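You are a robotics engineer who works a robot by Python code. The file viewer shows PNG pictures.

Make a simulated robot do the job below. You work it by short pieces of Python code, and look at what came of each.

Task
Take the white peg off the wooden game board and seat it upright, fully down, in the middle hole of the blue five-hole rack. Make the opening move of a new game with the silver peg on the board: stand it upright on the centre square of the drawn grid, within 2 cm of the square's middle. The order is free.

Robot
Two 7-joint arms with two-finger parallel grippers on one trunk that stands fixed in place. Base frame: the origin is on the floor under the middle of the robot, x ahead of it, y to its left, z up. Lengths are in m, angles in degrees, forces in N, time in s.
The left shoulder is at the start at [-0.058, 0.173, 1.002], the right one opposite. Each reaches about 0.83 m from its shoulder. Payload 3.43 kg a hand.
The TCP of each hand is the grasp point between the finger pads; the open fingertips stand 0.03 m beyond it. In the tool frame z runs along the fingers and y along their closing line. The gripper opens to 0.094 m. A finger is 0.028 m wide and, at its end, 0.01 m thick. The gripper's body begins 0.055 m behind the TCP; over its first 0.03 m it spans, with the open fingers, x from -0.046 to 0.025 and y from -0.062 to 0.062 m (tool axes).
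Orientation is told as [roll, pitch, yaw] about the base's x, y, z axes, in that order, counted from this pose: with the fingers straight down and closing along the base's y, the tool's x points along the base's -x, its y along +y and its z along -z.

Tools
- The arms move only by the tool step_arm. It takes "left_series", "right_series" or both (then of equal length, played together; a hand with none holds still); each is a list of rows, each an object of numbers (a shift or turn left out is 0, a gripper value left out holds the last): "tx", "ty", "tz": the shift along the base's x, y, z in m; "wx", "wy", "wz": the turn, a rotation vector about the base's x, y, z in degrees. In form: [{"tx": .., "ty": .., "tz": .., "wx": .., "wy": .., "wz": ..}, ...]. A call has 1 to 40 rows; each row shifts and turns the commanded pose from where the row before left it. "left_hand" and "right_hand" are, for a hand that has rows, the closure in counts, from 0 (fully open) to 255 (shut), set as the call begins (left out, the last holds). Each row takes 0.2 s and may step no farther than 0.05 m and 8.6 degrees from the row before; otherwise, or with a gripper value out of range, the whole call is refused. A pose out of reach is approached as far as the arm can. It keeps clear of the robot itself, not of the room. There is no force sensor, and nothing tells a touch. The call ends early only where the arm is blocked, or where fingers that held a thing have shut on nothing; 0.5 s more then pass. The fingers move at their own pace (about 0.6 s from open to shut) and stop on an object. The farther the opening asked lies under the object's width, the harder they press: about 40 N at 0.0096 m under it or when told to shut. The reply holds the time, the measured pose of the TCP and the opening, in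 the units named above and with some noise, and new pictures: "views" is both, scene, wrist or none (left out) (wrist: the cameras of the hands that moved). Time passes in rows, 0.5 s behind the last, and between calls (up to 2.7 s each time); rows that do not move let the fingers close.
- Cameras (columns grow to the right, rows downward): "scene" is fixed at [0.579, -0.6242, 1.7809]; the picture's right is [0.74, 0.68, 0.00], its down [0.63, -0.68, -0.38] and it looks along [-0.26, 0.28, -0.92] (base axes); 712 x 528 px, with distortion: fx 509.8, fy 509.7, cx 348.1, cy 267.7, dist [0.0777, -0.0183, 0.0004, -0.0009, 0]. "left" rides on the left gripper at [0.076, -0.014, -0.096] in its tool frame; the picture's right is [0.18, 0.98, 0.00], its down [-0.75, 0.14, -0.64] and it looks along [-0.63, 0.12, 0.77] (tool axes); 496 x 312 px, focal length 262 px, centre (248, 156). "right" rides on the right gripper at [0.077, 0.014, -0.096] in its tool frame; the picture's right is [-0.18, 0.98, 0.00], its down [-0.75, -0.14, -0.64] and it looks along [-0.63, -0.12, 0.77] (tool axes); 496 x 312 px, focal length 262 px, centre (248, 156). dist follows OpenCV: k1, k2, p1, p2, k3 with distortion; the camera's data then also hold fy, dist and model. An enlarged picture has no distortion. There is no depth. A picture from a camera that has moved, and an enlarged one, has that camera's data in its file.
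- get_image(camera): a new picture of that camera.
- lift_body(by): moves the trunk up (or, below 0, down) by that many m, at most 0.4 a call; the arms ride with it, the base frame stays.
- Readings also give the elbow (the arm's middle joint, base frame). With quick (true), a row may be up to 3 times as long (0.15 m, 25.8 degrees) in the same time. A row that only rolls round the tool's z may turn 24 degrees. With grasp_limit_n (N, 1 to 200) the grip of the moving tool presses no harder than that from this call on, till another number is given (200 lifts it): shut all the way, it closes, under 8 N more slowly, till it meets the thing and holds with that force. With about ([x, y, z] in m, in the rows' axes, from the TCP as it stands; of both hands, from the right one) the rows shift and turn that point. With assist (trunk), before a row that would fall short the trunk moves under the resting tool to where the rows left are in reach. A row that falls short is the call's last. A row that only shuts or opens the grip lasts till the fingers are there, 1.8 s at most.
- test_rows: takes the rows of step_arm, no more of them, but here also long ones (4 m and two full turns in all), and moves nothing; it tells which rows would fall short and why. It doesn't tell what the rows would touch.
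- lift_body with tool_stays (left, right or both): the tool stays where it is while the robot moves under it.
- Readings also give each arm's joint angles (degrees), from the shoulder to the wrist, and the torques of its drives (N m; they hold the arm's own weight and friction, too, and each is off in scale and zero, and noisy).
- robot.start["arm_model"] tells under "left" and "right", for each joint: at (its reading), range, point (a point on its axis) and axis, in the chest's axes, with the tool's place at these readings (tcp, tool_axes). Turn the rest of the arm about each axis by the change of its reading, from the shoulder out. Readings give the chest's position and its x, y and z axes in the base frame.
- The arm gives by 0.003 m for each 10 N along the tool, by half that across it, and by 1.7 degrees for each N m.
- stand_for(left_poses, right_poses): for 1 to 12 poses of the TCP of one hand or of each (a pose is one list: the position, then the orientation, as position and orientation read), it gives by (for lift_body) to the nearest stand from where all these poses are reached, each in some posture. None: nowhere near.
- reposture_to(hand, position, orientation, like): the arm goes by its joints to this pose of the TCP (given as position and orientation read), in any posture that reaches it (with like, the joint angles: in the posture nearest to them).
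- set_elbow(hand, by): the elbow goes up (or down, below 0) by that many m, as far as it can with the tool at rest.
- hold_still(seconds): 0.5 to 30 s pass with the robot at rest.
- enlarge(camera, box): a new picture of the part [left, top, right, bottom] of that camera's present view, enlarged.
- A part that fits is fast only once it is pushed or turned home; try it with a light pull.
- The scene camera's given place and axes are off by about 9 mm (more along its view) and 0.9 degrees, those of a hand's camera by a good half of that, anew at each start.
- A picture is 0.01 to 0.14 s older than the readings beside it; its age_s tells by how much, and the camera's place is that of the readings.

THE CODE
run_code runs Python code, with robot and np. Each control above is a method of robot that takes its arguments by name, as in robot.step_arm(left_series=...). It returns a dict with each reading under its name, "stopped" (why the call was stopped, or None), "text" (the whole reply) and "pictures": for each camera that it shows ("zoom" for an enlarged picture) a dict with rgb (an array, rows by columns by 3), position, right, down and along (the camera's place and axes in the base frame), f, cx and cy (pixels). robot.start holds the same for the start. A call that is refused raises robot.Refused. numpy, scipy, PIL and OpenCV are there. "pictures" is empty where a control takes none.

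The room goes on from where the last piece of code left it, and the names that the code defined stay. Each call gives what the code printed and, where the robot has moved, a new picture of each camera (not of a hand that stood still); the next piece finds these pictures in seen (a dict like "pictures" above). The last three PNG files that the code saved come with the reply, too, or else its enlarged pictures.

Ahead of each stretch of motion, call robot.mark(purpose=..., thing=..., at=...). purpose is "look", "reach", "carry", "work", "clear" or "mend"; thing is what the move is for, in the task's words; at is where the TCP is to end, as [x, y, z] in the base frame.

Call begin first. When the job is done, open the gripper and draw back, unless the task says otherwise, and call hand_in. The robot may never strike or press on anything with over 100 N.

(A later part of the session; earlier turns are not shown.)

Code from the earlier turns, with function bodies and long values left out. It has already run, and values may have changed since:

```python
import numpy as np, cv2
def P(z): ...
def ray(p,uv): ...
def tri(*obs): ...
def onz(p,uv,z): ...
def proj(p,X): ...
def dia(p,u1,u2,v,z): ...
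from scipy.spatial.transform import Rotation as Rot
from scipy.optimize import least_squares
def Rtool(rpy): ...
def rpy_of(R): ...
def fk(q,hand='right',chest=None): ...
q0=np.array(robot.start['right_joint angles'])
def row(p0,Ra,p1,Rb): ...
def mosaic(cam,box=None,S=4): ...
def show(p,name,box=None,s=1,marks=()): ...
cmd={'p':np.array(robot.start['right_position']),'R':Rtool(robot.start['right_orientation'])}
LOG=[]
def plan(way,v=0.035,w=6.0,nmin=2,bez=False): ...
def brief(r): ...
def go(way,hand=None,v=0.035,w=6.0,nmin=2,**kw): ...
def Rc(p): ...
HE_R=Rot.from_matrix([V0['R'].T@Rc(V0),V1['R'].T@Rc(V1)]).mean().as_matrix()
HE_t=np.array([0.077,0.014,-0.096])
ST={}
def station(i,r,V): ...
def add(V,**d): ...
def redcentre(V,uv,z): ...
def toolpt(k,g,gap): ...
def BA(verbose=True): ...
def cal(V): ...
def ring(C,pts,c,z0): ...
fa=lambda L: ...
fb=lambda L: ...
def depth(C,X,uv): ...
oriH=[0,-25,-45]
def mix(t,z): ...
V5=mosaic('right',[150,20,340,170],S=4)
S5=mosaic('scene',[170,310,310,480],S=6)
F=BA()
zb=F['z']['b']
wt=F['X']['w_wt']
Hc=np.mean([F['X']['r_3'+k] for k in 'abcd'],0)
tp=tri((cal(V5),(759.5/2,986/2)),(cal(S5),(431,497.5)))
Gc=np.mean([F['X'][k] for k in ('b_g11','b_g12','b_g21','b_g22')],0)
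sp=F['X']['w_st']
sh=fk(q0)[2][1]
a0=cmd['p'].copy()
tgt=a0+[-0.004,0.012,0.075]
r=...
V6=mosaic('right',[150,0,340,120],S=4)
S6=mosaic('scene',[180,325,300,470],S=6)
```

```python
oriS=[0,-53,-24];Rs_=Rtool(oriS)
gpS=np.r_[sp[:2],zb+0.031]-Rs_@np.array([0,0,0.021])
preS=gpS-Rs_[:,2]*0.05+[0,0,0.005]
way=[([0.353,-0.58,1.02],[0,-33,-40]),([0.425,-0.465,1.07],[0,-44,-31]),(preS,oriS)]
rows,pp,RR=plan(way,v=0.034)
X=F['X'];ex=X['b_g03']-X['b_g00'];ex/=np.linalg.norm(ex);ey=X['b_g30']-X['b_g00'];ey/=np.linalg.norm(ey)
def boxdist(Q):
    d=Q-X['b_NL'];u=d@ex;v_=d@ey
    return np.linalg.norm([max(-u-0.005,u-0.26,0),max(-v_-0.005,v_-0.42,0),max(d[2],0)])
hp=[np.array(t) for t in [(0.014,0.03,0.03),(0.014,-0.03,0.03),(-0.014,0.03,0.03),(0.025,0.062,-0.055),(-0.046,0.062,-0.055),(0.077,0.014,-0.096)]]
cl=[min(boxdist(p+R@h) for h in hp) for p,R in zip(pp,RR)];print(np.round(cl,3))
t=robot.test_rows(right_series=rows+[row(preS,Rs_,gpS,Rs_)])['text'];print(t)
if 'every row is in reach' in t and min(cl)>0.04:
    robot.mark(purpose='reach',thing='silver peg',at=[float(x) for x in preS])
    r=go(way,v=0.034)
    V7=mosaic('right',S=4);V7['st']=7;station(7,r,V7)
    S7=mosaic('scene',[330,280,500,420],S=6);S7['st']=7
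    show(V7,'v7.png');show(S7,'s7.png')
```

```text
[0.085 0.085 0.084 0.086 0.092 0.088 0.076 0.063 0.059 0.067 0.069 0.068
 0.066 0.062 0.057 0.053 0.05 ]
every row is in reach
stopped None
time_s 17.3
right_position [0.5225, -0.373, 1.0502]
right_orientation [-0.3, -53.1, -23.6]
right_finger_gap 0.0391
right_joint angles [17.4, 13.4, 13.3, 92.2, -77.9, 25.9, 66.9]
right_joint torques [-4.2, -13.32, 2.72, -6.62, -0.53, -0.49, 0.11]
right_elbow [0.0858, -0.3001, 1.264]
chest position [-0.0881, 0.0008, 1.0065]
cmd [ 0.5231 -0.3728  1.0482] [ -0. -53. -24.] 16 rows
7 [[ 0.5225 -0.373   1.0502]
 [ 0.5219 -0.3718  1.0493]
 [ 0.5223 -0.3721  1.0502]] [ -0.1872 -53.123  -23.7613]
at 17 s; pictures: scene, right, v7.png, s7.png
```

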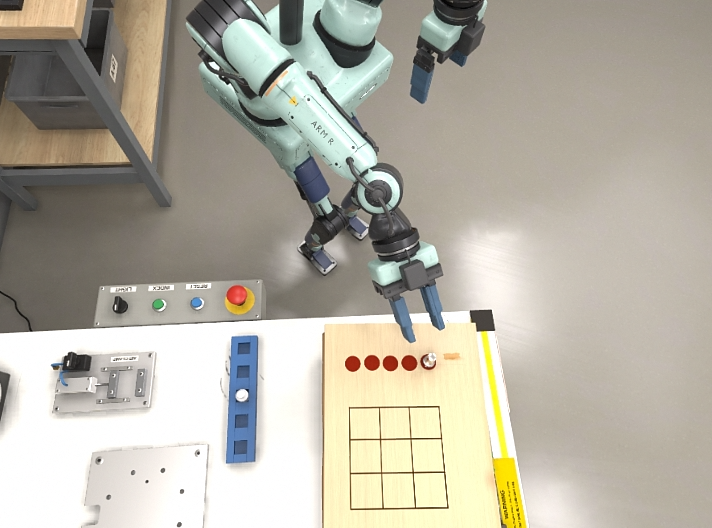

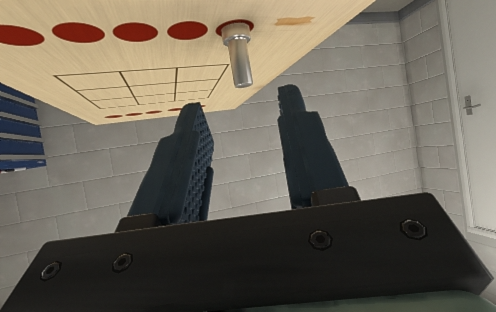

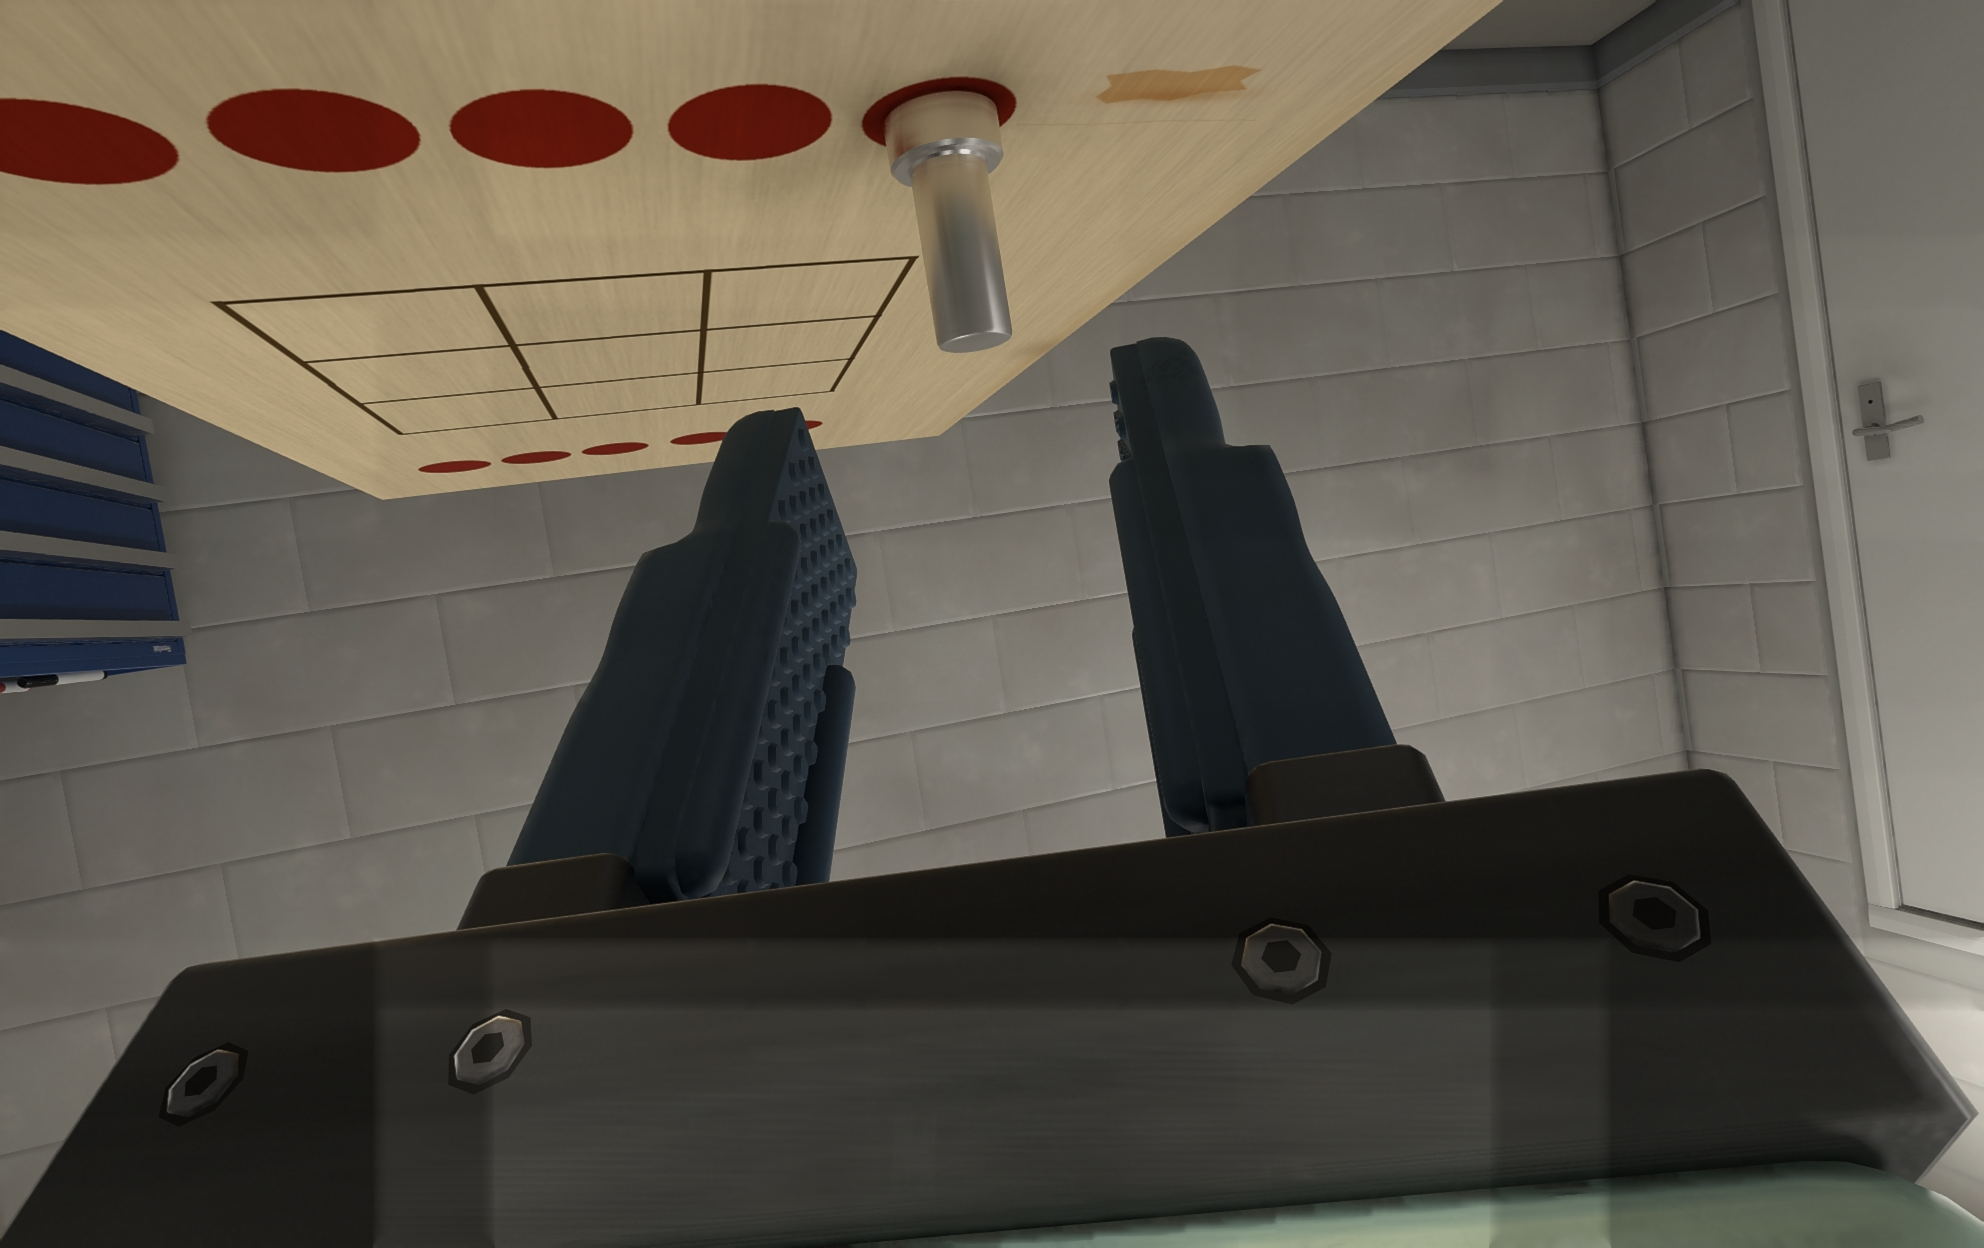

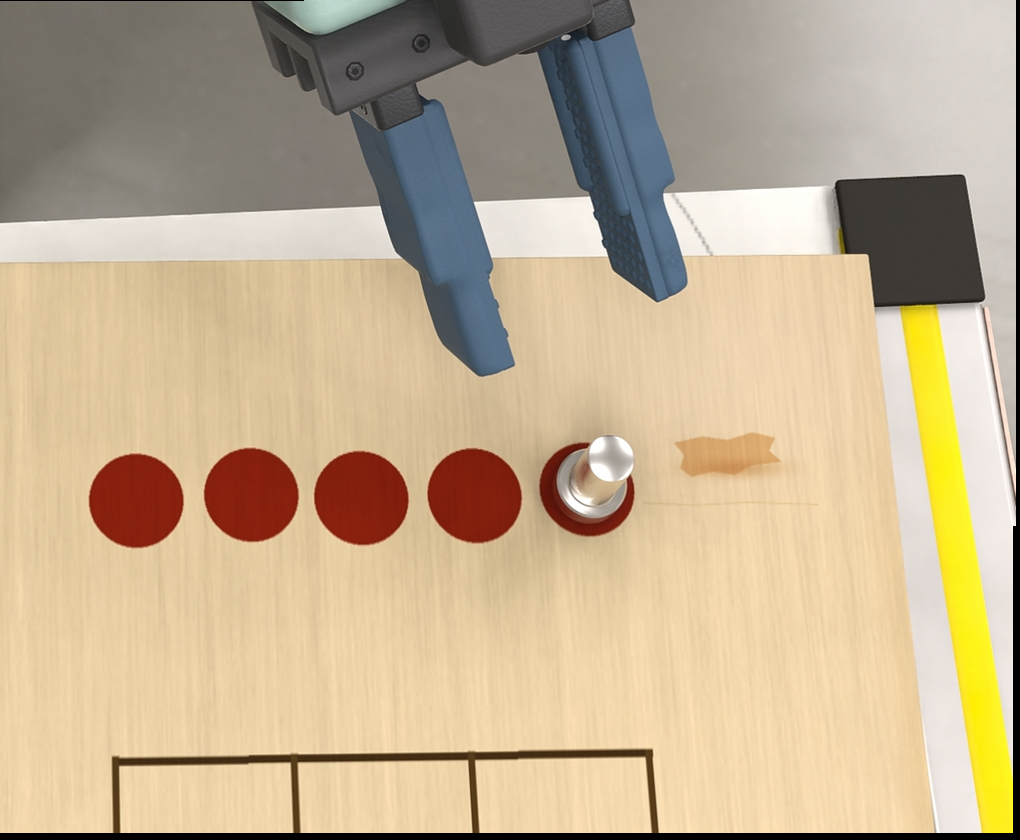

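```python
add(V7,w_st=(974.5,341),b_g00=(219,303.5),b_g01=(479,287),b_g02=(708,271.5),b_g03=(914,258.5),b_g10=(303,362.5),b_g11=(514,346),b_g12=(703.5,330),b_g13=(879,316),b_g20=(360,404),b_g21=(538,387),b_g22=(701,372.5),b_g23=(852,358.5),b_g30=(402,434),b_g31=(555,418),b_g33=(833,390.5))
for k,uv in (('b_s2',(313,130)),('b_s3',(541,128)),('b_s4',(750,122))):
    c,e=redcentre(V7,uv,0.969);add(V7,**{k:c})
add(S7,t_sm0=(355,71),t_sm1=(421,43.5),w_st=(611,458.5))
F=BA();zb=F['z']['b'];sp=F['X']['w_st'];print(sp,zb)
gpS=np.r_[sp[:2],zb+0.031]-Rs_@np.array([0,0,0.021]);print(gpS)
if np.linalg.norm(sp-[0.5749,-0.3958,1.0072])<0.003:
    robot.mark(purpose='reach',thing='silver peg',at=[float(x) for x in gpS])
    r=go([(gpS+[0.0004,0,-0.0005],oriS)],v=0.014)
    V8=mosaic('right',[60,30,340,180],S=4);V8['st']=8;station(8,r,V8)
    S8=mosaic('scene',[370,290,488,378],S=6);S8['st']=8
    show(V8,'v8.png');show(S8,'s8.png')
    print([ST[8]['R'].T@(np.r_[sp[:2],zb+h]-ST[8]['p']) for h in (0,0.031)])
```

```text
rms 0.43455745479036084 scene [ 0.0053 -0.0047  0.0192] [ 0.9013 -0.7994 -0.7969] he [-0.004   0.0023  0.0009] [-0.4819  0.3359  0.8208] sd [0.0002 0.0001 0.0006]
g [ 0.0244  0.0217  0.0394 -0.0651  0.0137  0.001   0.0291] {'b': np.float64(0.9699163172108347), 'r': np.float64(0.8140111182325982), 'p': np.float64(0.8102019201534618)} [0.0006 0.0007 0.0007]
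[[-0.0103 -0.4921  0.3407]
 [ 0.4481  0.7227 -0.1346]
 [-0.3367 -0.1253 -0.2396]
 [ 0.     -0.      0.    ]
 [ 0.0195  0.1664 -0.0786]
 [-0.0606 -0.4065  0.1879]
 [-0.1858  0.1871 -0.0476]]
[ 0.5748 -0.3959  1.0076] 0.9699163172108347
[ 0.5594 -0.3891  1.0136]
stopped None
time_s 19.1
right_position [0.5597, -0.3893, 1.0135]
right_orientation [-0.3, -53.1, -23.5]
right_finger_gap 0.0391
right_joint angles [20.6, 22.5, 15.8, 83.9, -81.5, 25.1, 67.2]
right_joint torques [-4.41, -15.3, 3.02, -6.33, -0.38, -0.36, -0.02]
right_elbow [0.1274, -0.3126, 1.2309]
chest position [-0.0882, 0.0008, 1.0064]
cmd [ 0.5598 -0.3891  1.0131] [  0. -53. -24.] 6 rows
8 [[ 0.5597 -0.3893  1.0135]
 [ 0.5592 -0.3884  1.0135]
 [ 0.5584 -0.3881  1.0141]] [ -0.2625 -53.1619 -23.6254]
[array([ 0.0247, -0.0002,  0.0401]), array([-0.0001, -0.0003,  0.0215])]
at 19 s; pictures: scene, right, v8.png, s8.png
```

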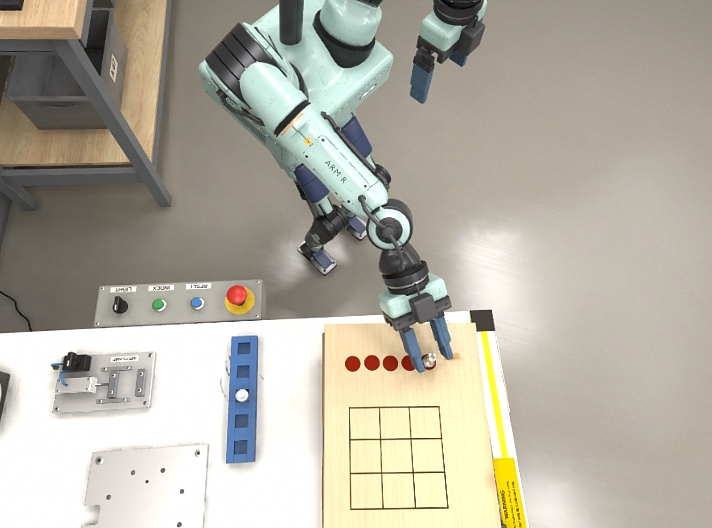

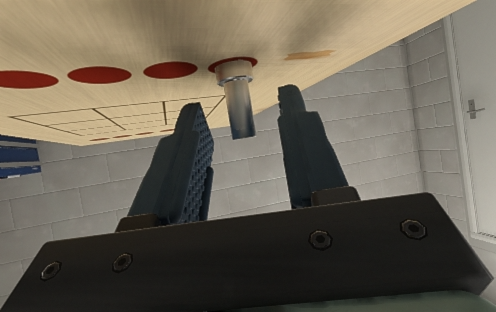

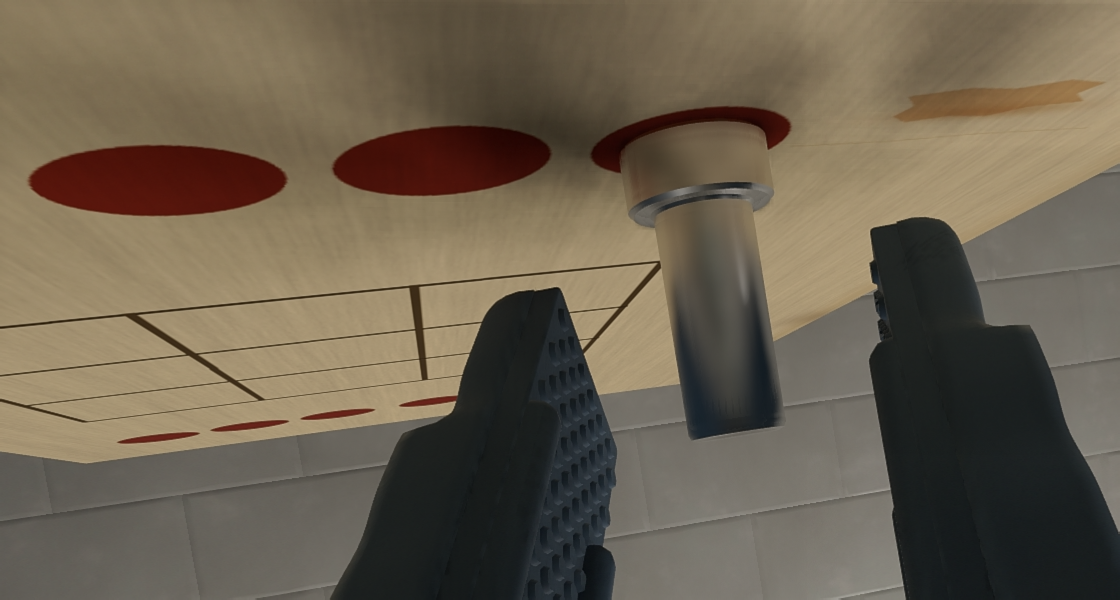

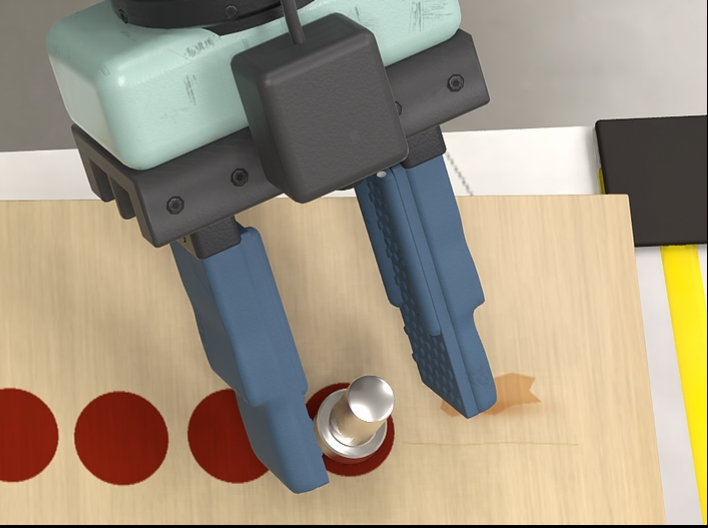

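```python
r=robot.step_arm(right_series=[{}],right_hand=255,grasp_limit_n=20);LOG.append(r);brief(r)
V9=mosaic('right',[60,30,340,180],S=4);V9['st']=9;station(9,r,V9);show(V9,'v9.png')
footS=ST[8]['R'].T@(np.r_[sp[:2],zb]-ST[8]['p'])
Gc=np.mean([F['X'][k] for k in ('b_g11','b_g12','b_g21','b_g22')],0)
oriG=[0,-53.1,-28];RG=Rtool(oriG)
print('peg axis at G',RG@ST[8]['R'].T@np.array([0,0,1.]))
plG=Gc-RG@footS;hovG=plG+[-0.001,0.0005,0.007];a0=cmd['p'].copy()
def mix2(t,dz): return np.r_[a0[:2]+(hovG[:2]-a0[:2])*t,a0[2]+dz]
wayG=[(mix2(0.02,0.018),oriS),(mix2(0.4,0.032),[0,-53,-25.6]),(mix2(0.85,0.022),[0,-53,-27.4]),(hovG,oriG)]
rows,pp,RR=plan(wayG,v=0.02);print(plG,len(rows),robot.test_rows(right_series=rows+[row(hovG,RG,plG,RG)])['text'])
print(np.round([np.linalg.norm(p-R[:,2]*0.205-sh) for p,R in zip(pp,RR)],3))
```

```text
stopped None
time_s 20.7
right_position [0.5599, -0.3894, 1.0134]
right_orientation [-0.3, -53.1, -23.5]
right_finger_gap 0.0118
right_joint angles [20.6, 22.6, 15.8, 83.8, -81.5, 25.1, 67.2]
right_joint torques [-4.4, -15.57, 3.21, -6.2, -0.39, -0.4, 0.06]
right_elbow [0.1274, -0.3126, 1.2309]
chest position [-0.0881, 0.0008, 1.0064]
9 [[ 0.5599 -0.3894  1.0134]
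 [ 0.5597 -0.3885  1.0131]
 [ 0.5586 -0.3882  1.014 ]] [ -0.2512 -53.1584 -23.6401]
peg axis at G [-0.0003 -0.0029  1.    ]
[ 0.6121 -0.5319  1.0137] 13 every row is in reach
[0.51  0.512 0.516 0.52  0.53  0.543 0.557 0.569 0.581 0.591 0.6   0.607
 0.61  0.613]
at 21 s; pictures: scene, right, v9.png
```

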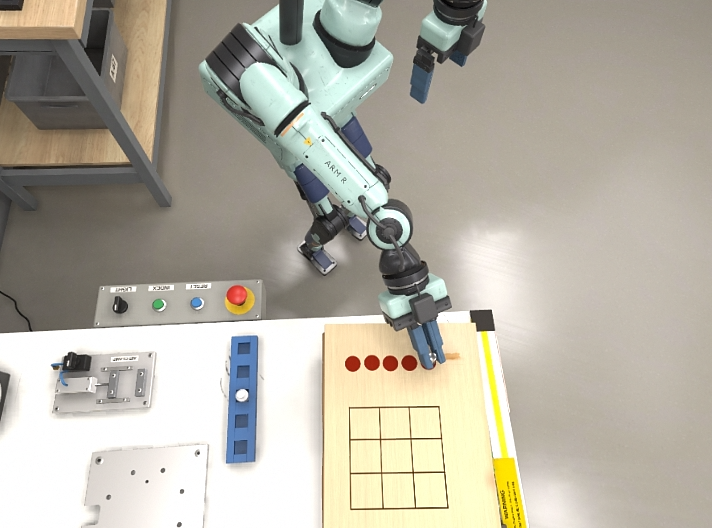

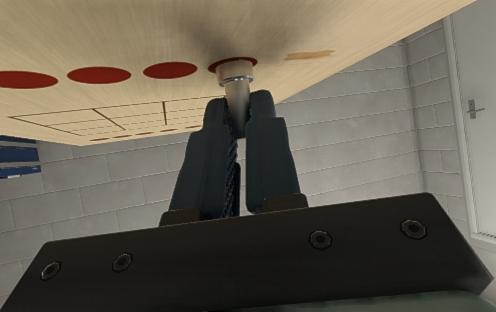

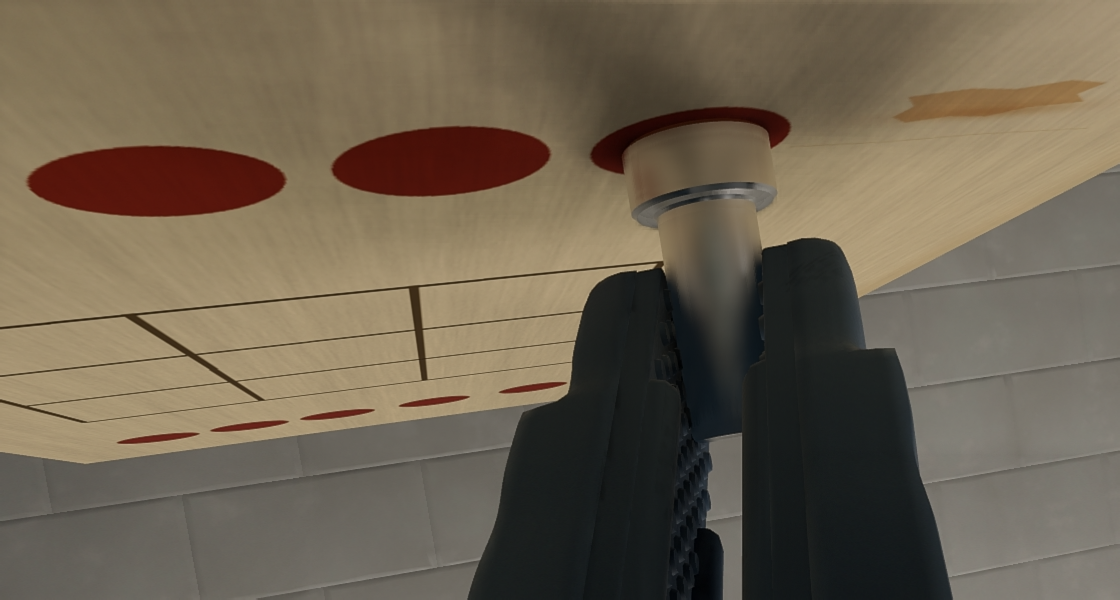

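```python
robot.mark(purpose='carry',thing='silver peg',at=[float(x) for x in hovG])
r=go(wayG,v=0.02)
V10=mosaic('right',[20,10,476,180],S=4);V10['st']=10;station(10,r,V10)
S10=mosaic('scene',[310,370,470,520],S=6);S10['st']=10
show(V10,'v10.png');show(S10,'s10.png')
print('foot',ST[10]['p']+ST[10]['R']@footS,Gc)
```

```text
stopped None
time_s 23.8
right_position [0.6108, -0.5318, 1.0193]
right_orientation [-0.5, -53.1, -27.6]
right_finger_gap 0.0118
right_joint angles [30.5, 44.9, 28.9, 36.8, -53.5, 36.8, 19.7]
right_joint torques [-4.96, -19.22, 2.47, -6.03, -0.29, -0.94, 0.05]
right_elbow [0.1827, -0.3481, 1.1251]
chest position [-0.0881, 0.0008, 1.0065]
cmd [ 0.6111 -0.5314  1.0207] [ -0.  -53.1 -28. ] 13 rows
10 [[ 0.6108 -0.5318  1.0193]
 [ 0.6103 -0.5301  1.0196]
 [ 0.6112 -0.53    1.0205]] [ -0.3469 -53.11   -27.709 ]
foot [ 0.6258 -0.539   0.976 ] [ 0.6272 -0.5402  0.9699]
at 24 s; pictures: scene, right, v10.png, s10.png
```

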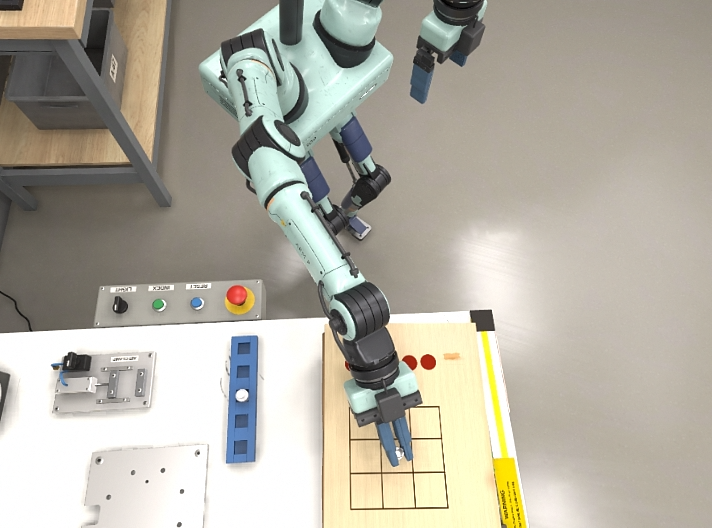

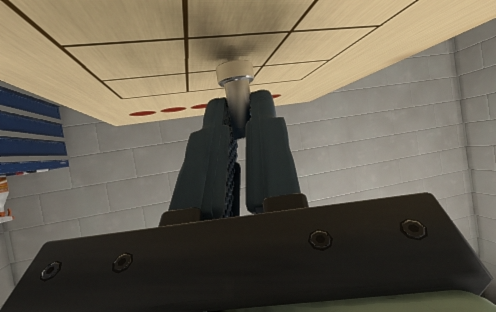

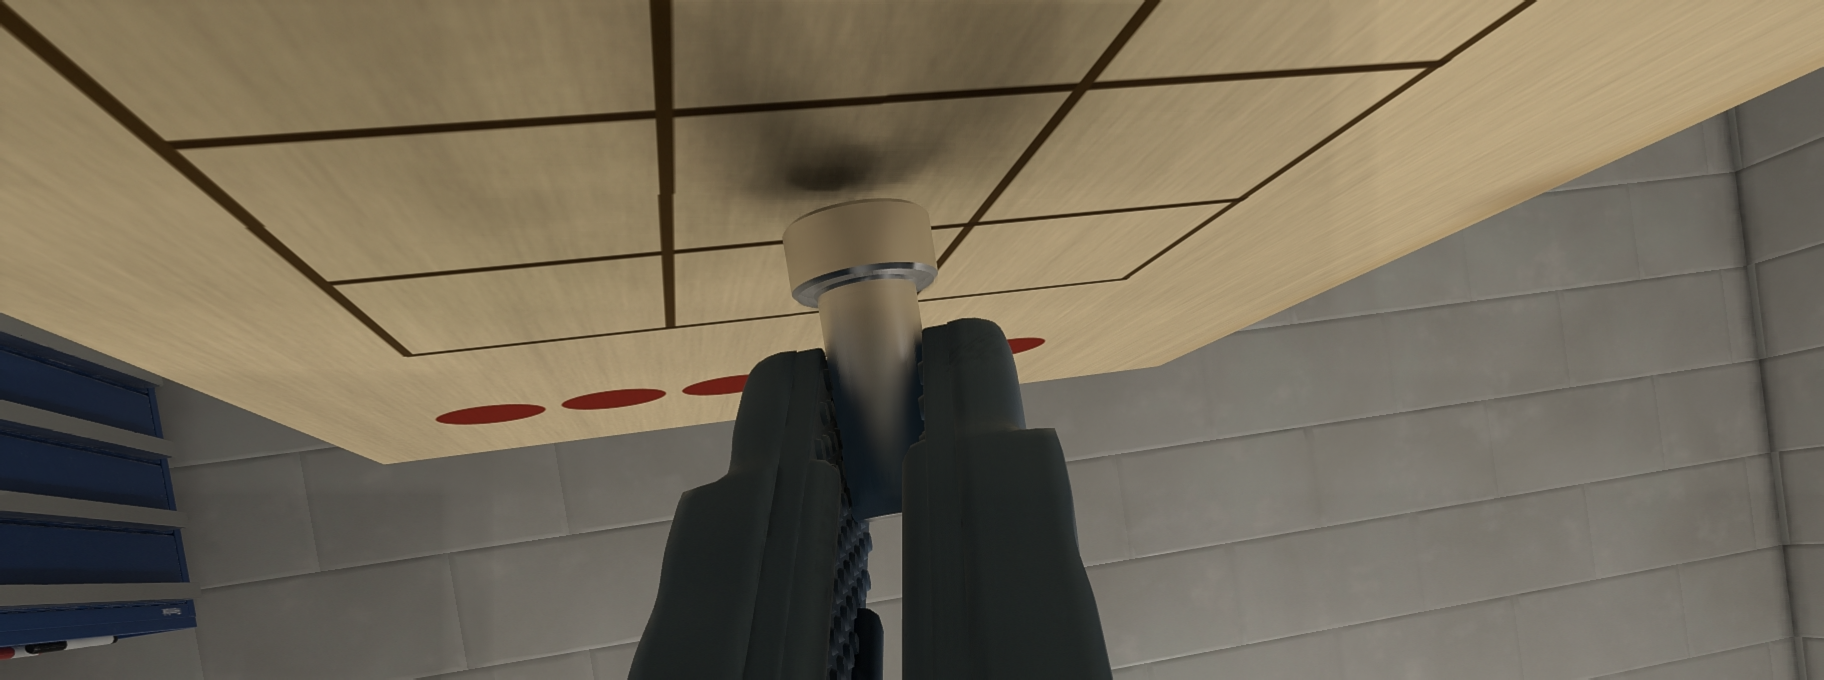

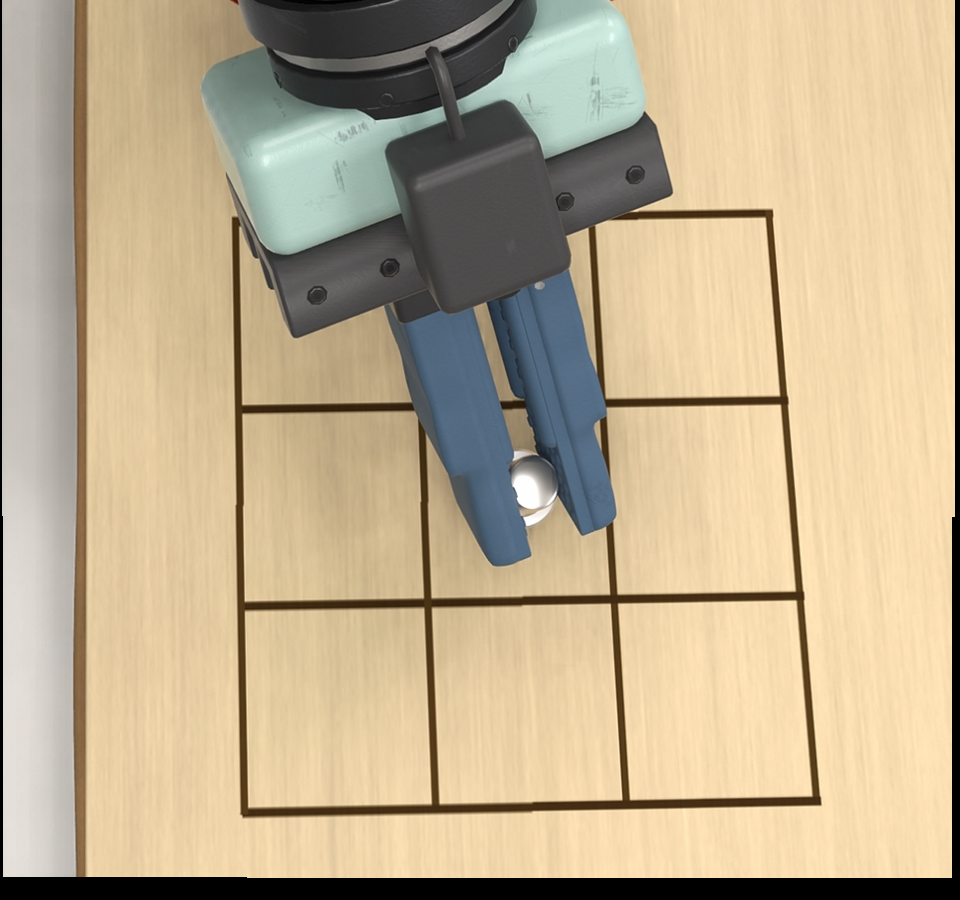

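```python
add(V10,b_g10=(163,146),b_g11=(664,114),b_g12=(1083,86.5),b_g13=(1437,64),b_g20=(325,283.5),b_g21=(668,252.5),b_g22=(973,224),b_g23=(1239,200.5),b_g30=(408,355.5),b_g31=(671,327.5),b_g33=(1125,279))
add(S10,t_sm0=(317,295),t_sm1=(390,267),t_sm2=(564.5,201),t_sm3=(635,174.5))
add(V8,b_g01=(133,316),b_g02=(415,286.5),b_g11=(193,354),b_g12=(419.5,328.5),b_g21=(234,380.5),b_g22=(422,357.5),b_g31=(262,399))
for k,uv in (('b_s3',(158,180)),('b_s4',(441,160))):
    c,e=redcentre(V8,uv,0.969);print(c,e);add(V8,**{k:c})
add(S8,t_sm0=(175,205),t_sm1=(239.5,177),t_sm3=(455.5,83))
F=BA();zb=F['z']['b'];sp=F['X']['w_st']
p8,R8=F['st'][8];footS=R8.T@(np.r_[sp[:2],zb]-p8);p,R=F['st'][10]
Gc=np.mean([F['X'][k] for k in ('b_g11','b_g12','b_g21','b_g22')],0)
d=Gc-(p+R@footS);print(d)
if np.abs(d-[0.001,-0.001,-0.006]).max()<0.003:
    tgt=cmd['p']+[d[0]*0.6,d[1]*0.6,d[2]-0.0006]
    robot.mark(purpose='carry',thing='silver peg',at=[float(x) for x in tgt])
    r=go([(tgt,oriG)],v=0.003)
    V11=mosaic('right',[20,10,476,180],S=4);V11['st']=11;station(11,r,V11);show(V11,'v11.png')
```

```text
[164.2575 184.0731] (25.97022247314453, 27.204118728637695)
[444.5642 164.1152] (25.611106872558594, 27.02988624572754)
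rms 0.4432379055146277 scene [ 0.0054 -0.0042  0.0188] [ 0.8793 -0.7949 -0.7576] he [-0.0041  0.0023  0.0011] [-0.481   0.3272  0.8048] sd [0.0002 0.0001 0.0005]
g [ 0.0243  0.0216  0.0394 -0.0649  0.0137  0.0009  0.0291] {'b': np.float64(0.9699609147982297), 'r': np.float64(0.8140086626322643), 'p': np.float64(0.81021058157978)} [0.0005 0.0006 0.0006]
[[-0.0231 -0.5621  0.3764]
 [ 0.3737  0.8345 -0.1103]
 [-0.4092 -0.018  -0.174 ]
 [-0.      0.      0.    ]
 [ 0.0461  0.1964 -0.0509]
 [-0.0329 -0.3834  0.2297]
 [-0.3839  0.2638 -0.0153]
 [ 0.4388  0.0757 -0.2085]
 [-0.      0.     -0.    ]
 [-0.1162 -0.2621  0.0193]]
[ 0.002  -0.0007 -0.0063]
stopped None
time_s 25.0
right_position [0.6107, -0.5323, 1.0126]
right_orientation [-0.5, -53.1, -27.7]
right_finger_gap 0.0118
right_joint angles [30.6, 45.2, 28.5, 37.2, -53.8, 35.9, 20.3]
right_joint torques [-4.68, -19.39, 2.45, -5.35, -0.29, -1.05, 0.11]
right_elbow [0.1873, -0.3501, 1.1231]
chest position [-0.0881, 0.0008, 1.0064]
cmd [ 0.6124 -0.5318  1.0138] [ -0.  -53.1 -28. ] 4 rows
11 [[ 0.6107 -0.5323  1.0126]
 [ 0.6113 -0.5309  1.0144]
 [ 0.6114 -0.5317  1.0135]] [ -0.3767 -53.1888 -27.7634]
at 25 s; pictures: scene, right, v11.png
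```

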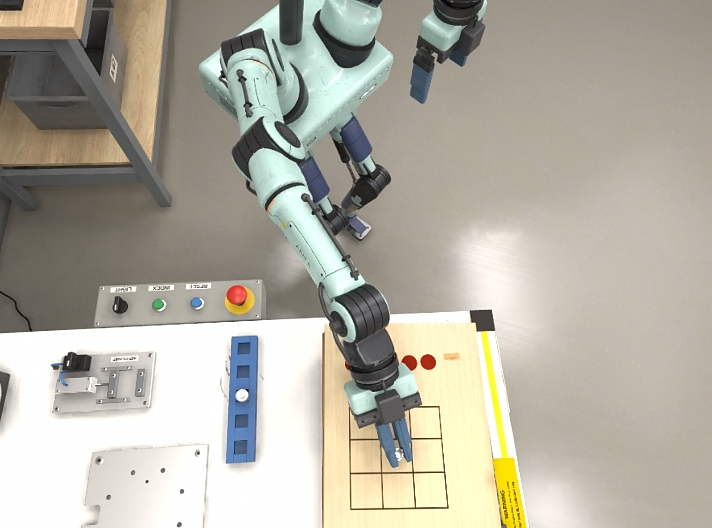

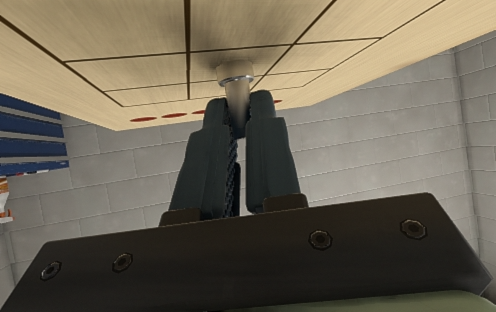

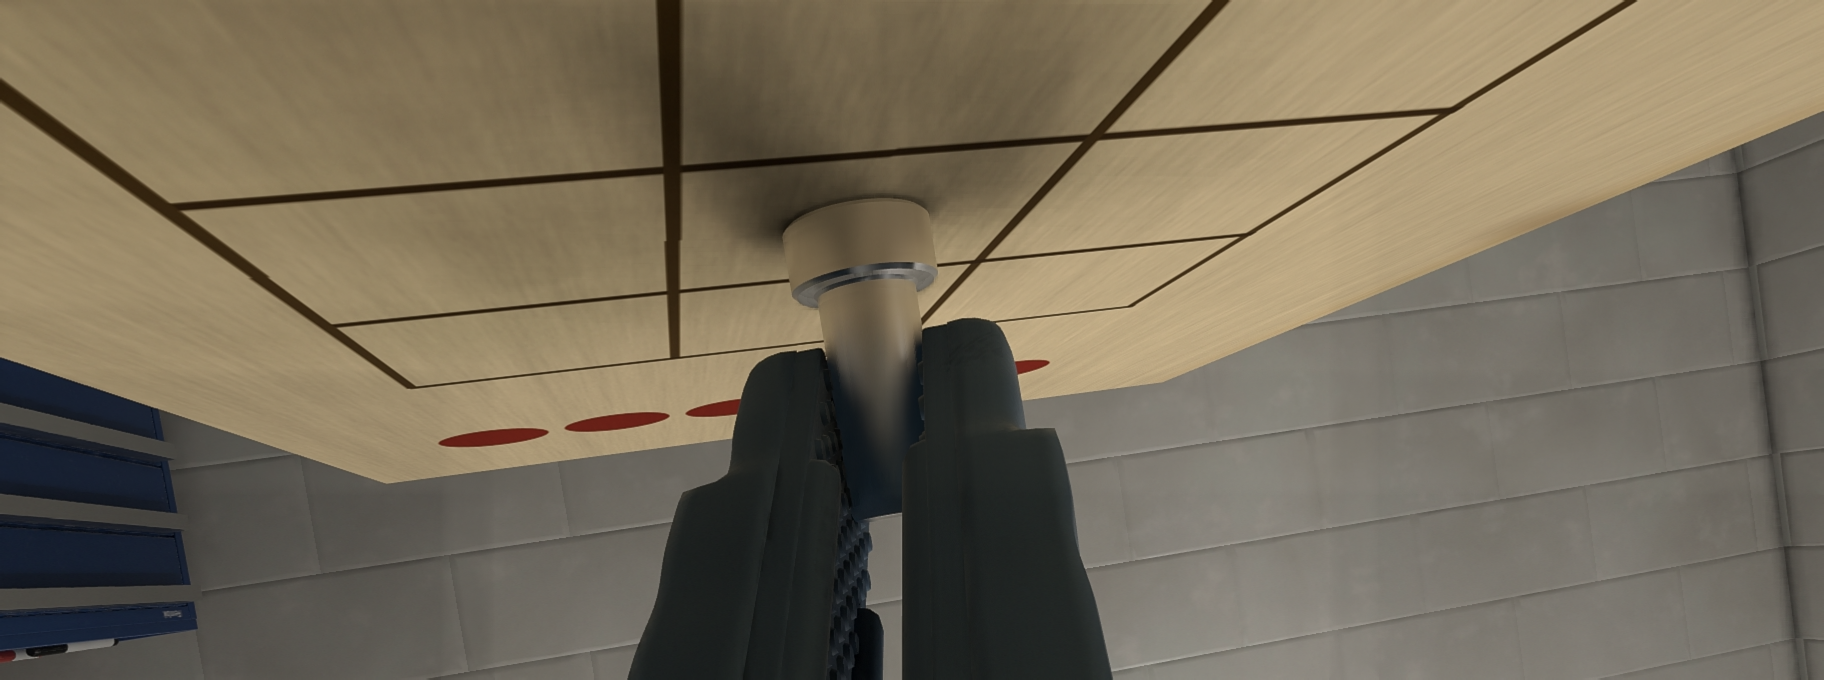

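```python
tgt=cmd['p']-RG[:,2]*0.14+[0,0,0.015]
rows,_,_=plan([(tgt,oriG)],v=0.026);t=robot.test_rows(right_series=rows)['text'];print(t)
robot.mark(purpose='clear',thing='silver peg',at=[float(x) for x in tgt])
r=robot.step_arm(right_series=[{}],right_hand=150);LOG.append(r);print(r['right_finger_gap'],r['stopped'])
if r['right_finger_gap']>0.03 and 'every row is in reach' in t:
    r=go([(tgt,oriG)],v=0.026,hand=0)
V12=mosaic('right',[0,0,400,130],S=4);V12['st']=12;station(12,r,V12)
S12=mosaic('scene',[80,270,530,528],S=4);S12['st']=12
show(V12,'v12.png');show(S12,'s12.png')
```

```text
every row is in reach
0.0386 None
stopped None
time_s 27.9
right_position [0.5136, -0.4791, 1.1131]
right_orientation [-0.6, -53.1, -27.7]
right_finger_gap 0.0938
right_joint angles [38.4, 14.9, 29.0, 73.9, -52.0, 31.9, 33.2]
right_joint torques [-3.62, -15.31, 3.25, -6.23, -0.19, -0.72, 0.05]
right_elbow [0.0787, -0.3287, 1.2509]
chest position [-0.0884, 0.0008, 1.0059]
cmd [ 0.5135 -0.4793  1.1129] [ -0.  -53.1 -28. ] 9 rows
12 [[ 0.5136 -0.4791  1.1131]
 [ 0.5127 -0.4806  1.1129]
 [ 0.5131 -0.4797  1.1128]] [ -0.4551 -53.1897 -27.7511]
at 28 s; pictures: scene, right, v12.png, s12.png
```

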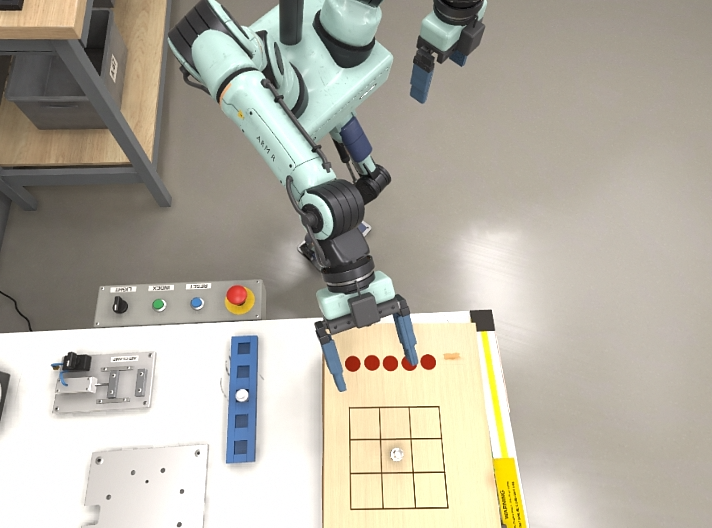

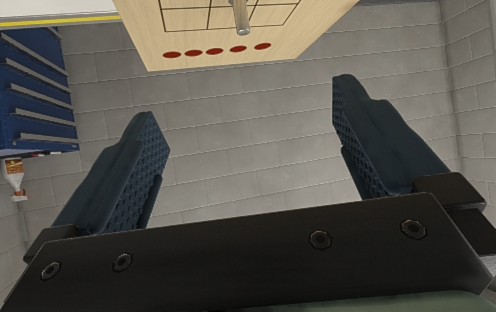

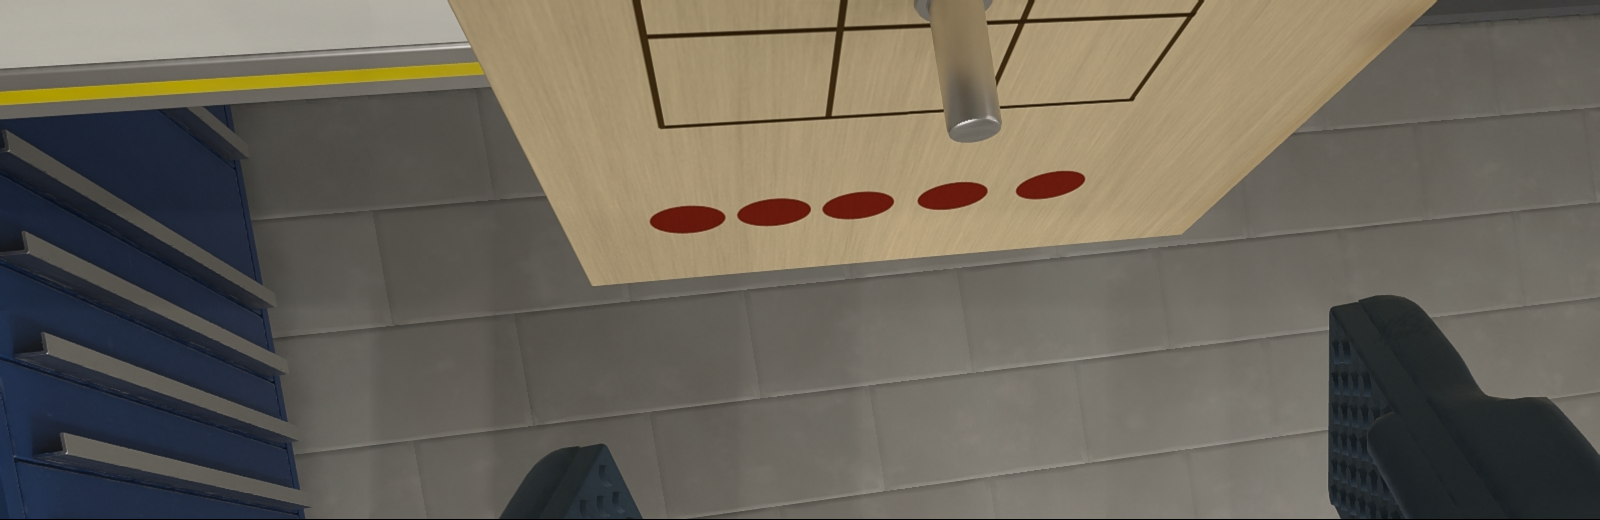

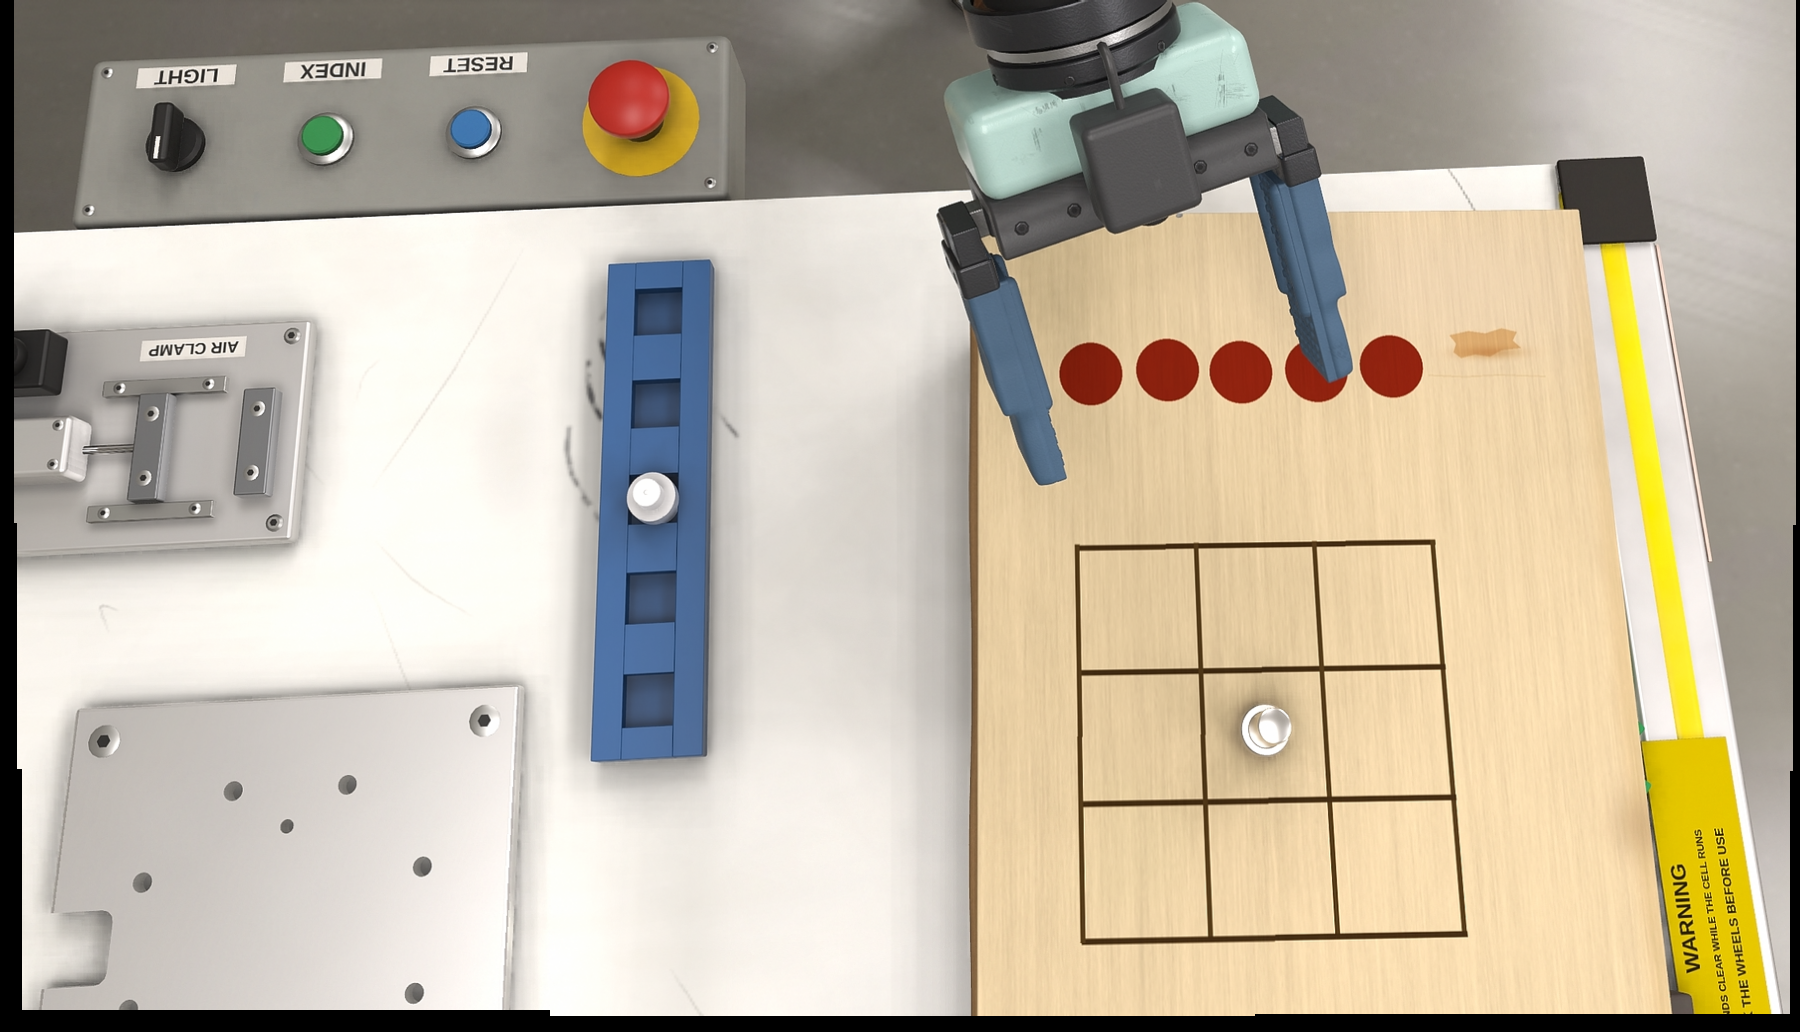

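```python
C=cal(S12)
print('silver offset mm',1000*(onz(C,(1266,730),zb+0.008)-Gc)[:2],'top',1000*(onz(C,(1274.5,724),zb+0.0377)-Gc)[:2])
zr=F['z']['r']
print('rack shift mm',1000*(onz(C,(591,761),zr)-onz(C,(592.5,761),zr)))
# white peg height from the picture taken after release, relative to the rack
W=dict(V6);names=['r_3a','r_3b','r_4a','r_4b','r_4c','r_4d','r_5c','r_5d','r_FL','r_FR']
uv=np.array([(324,77),(528,34),(425,369),(592,338),(614,454),(464,480),(651,626),(521,647),(463,698),(731,654)])/1.5
def camx(x):
    M=Rot.from_rotvec(x[3:]).as_matrix()@Rc(V6)@HE_R.T@F['he'][1];Q=dict(V6);Q.update(position=V6['position']+x[:3],right=M[:,0],down=M[:,1],along=M[:,2]);return Q
shift=onz(C,(591,761),zr)-onz(C,(592.5,761),zr)
s=least_squares(lambda x:np.r_[np.ravel([proj(camx(x),F['X'][n]+shift)-u for n,u in zip(names,uv)]),x[3:]/0.002],np.zeros(6),x_scale=0.001)
tp=tri((camx(s.x),(476/1.5,318/1.5)),(cal(S6),(369.5,408.5)))
print('white top',tp,'foot below rim mm',1000*(zr-tp[0][2]+F['X']['w_wt'][2]-zb))
```

```text
silver offset mm [-1.0794  0.6616] top [-1.5898  1.1229]
rack shift mm [-0.5003 -0.4499  0.    ]
white top (array([ 0.3543, -0.6364,  0.8396]), [4.9285617365083446e-05, 4.928561736514329e-05]) foot below rim mm 9.787194359903939
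at 28 s; pictures: none, as the robot has not moved
```

Request:
hand_in()

```text
Handed in.
```

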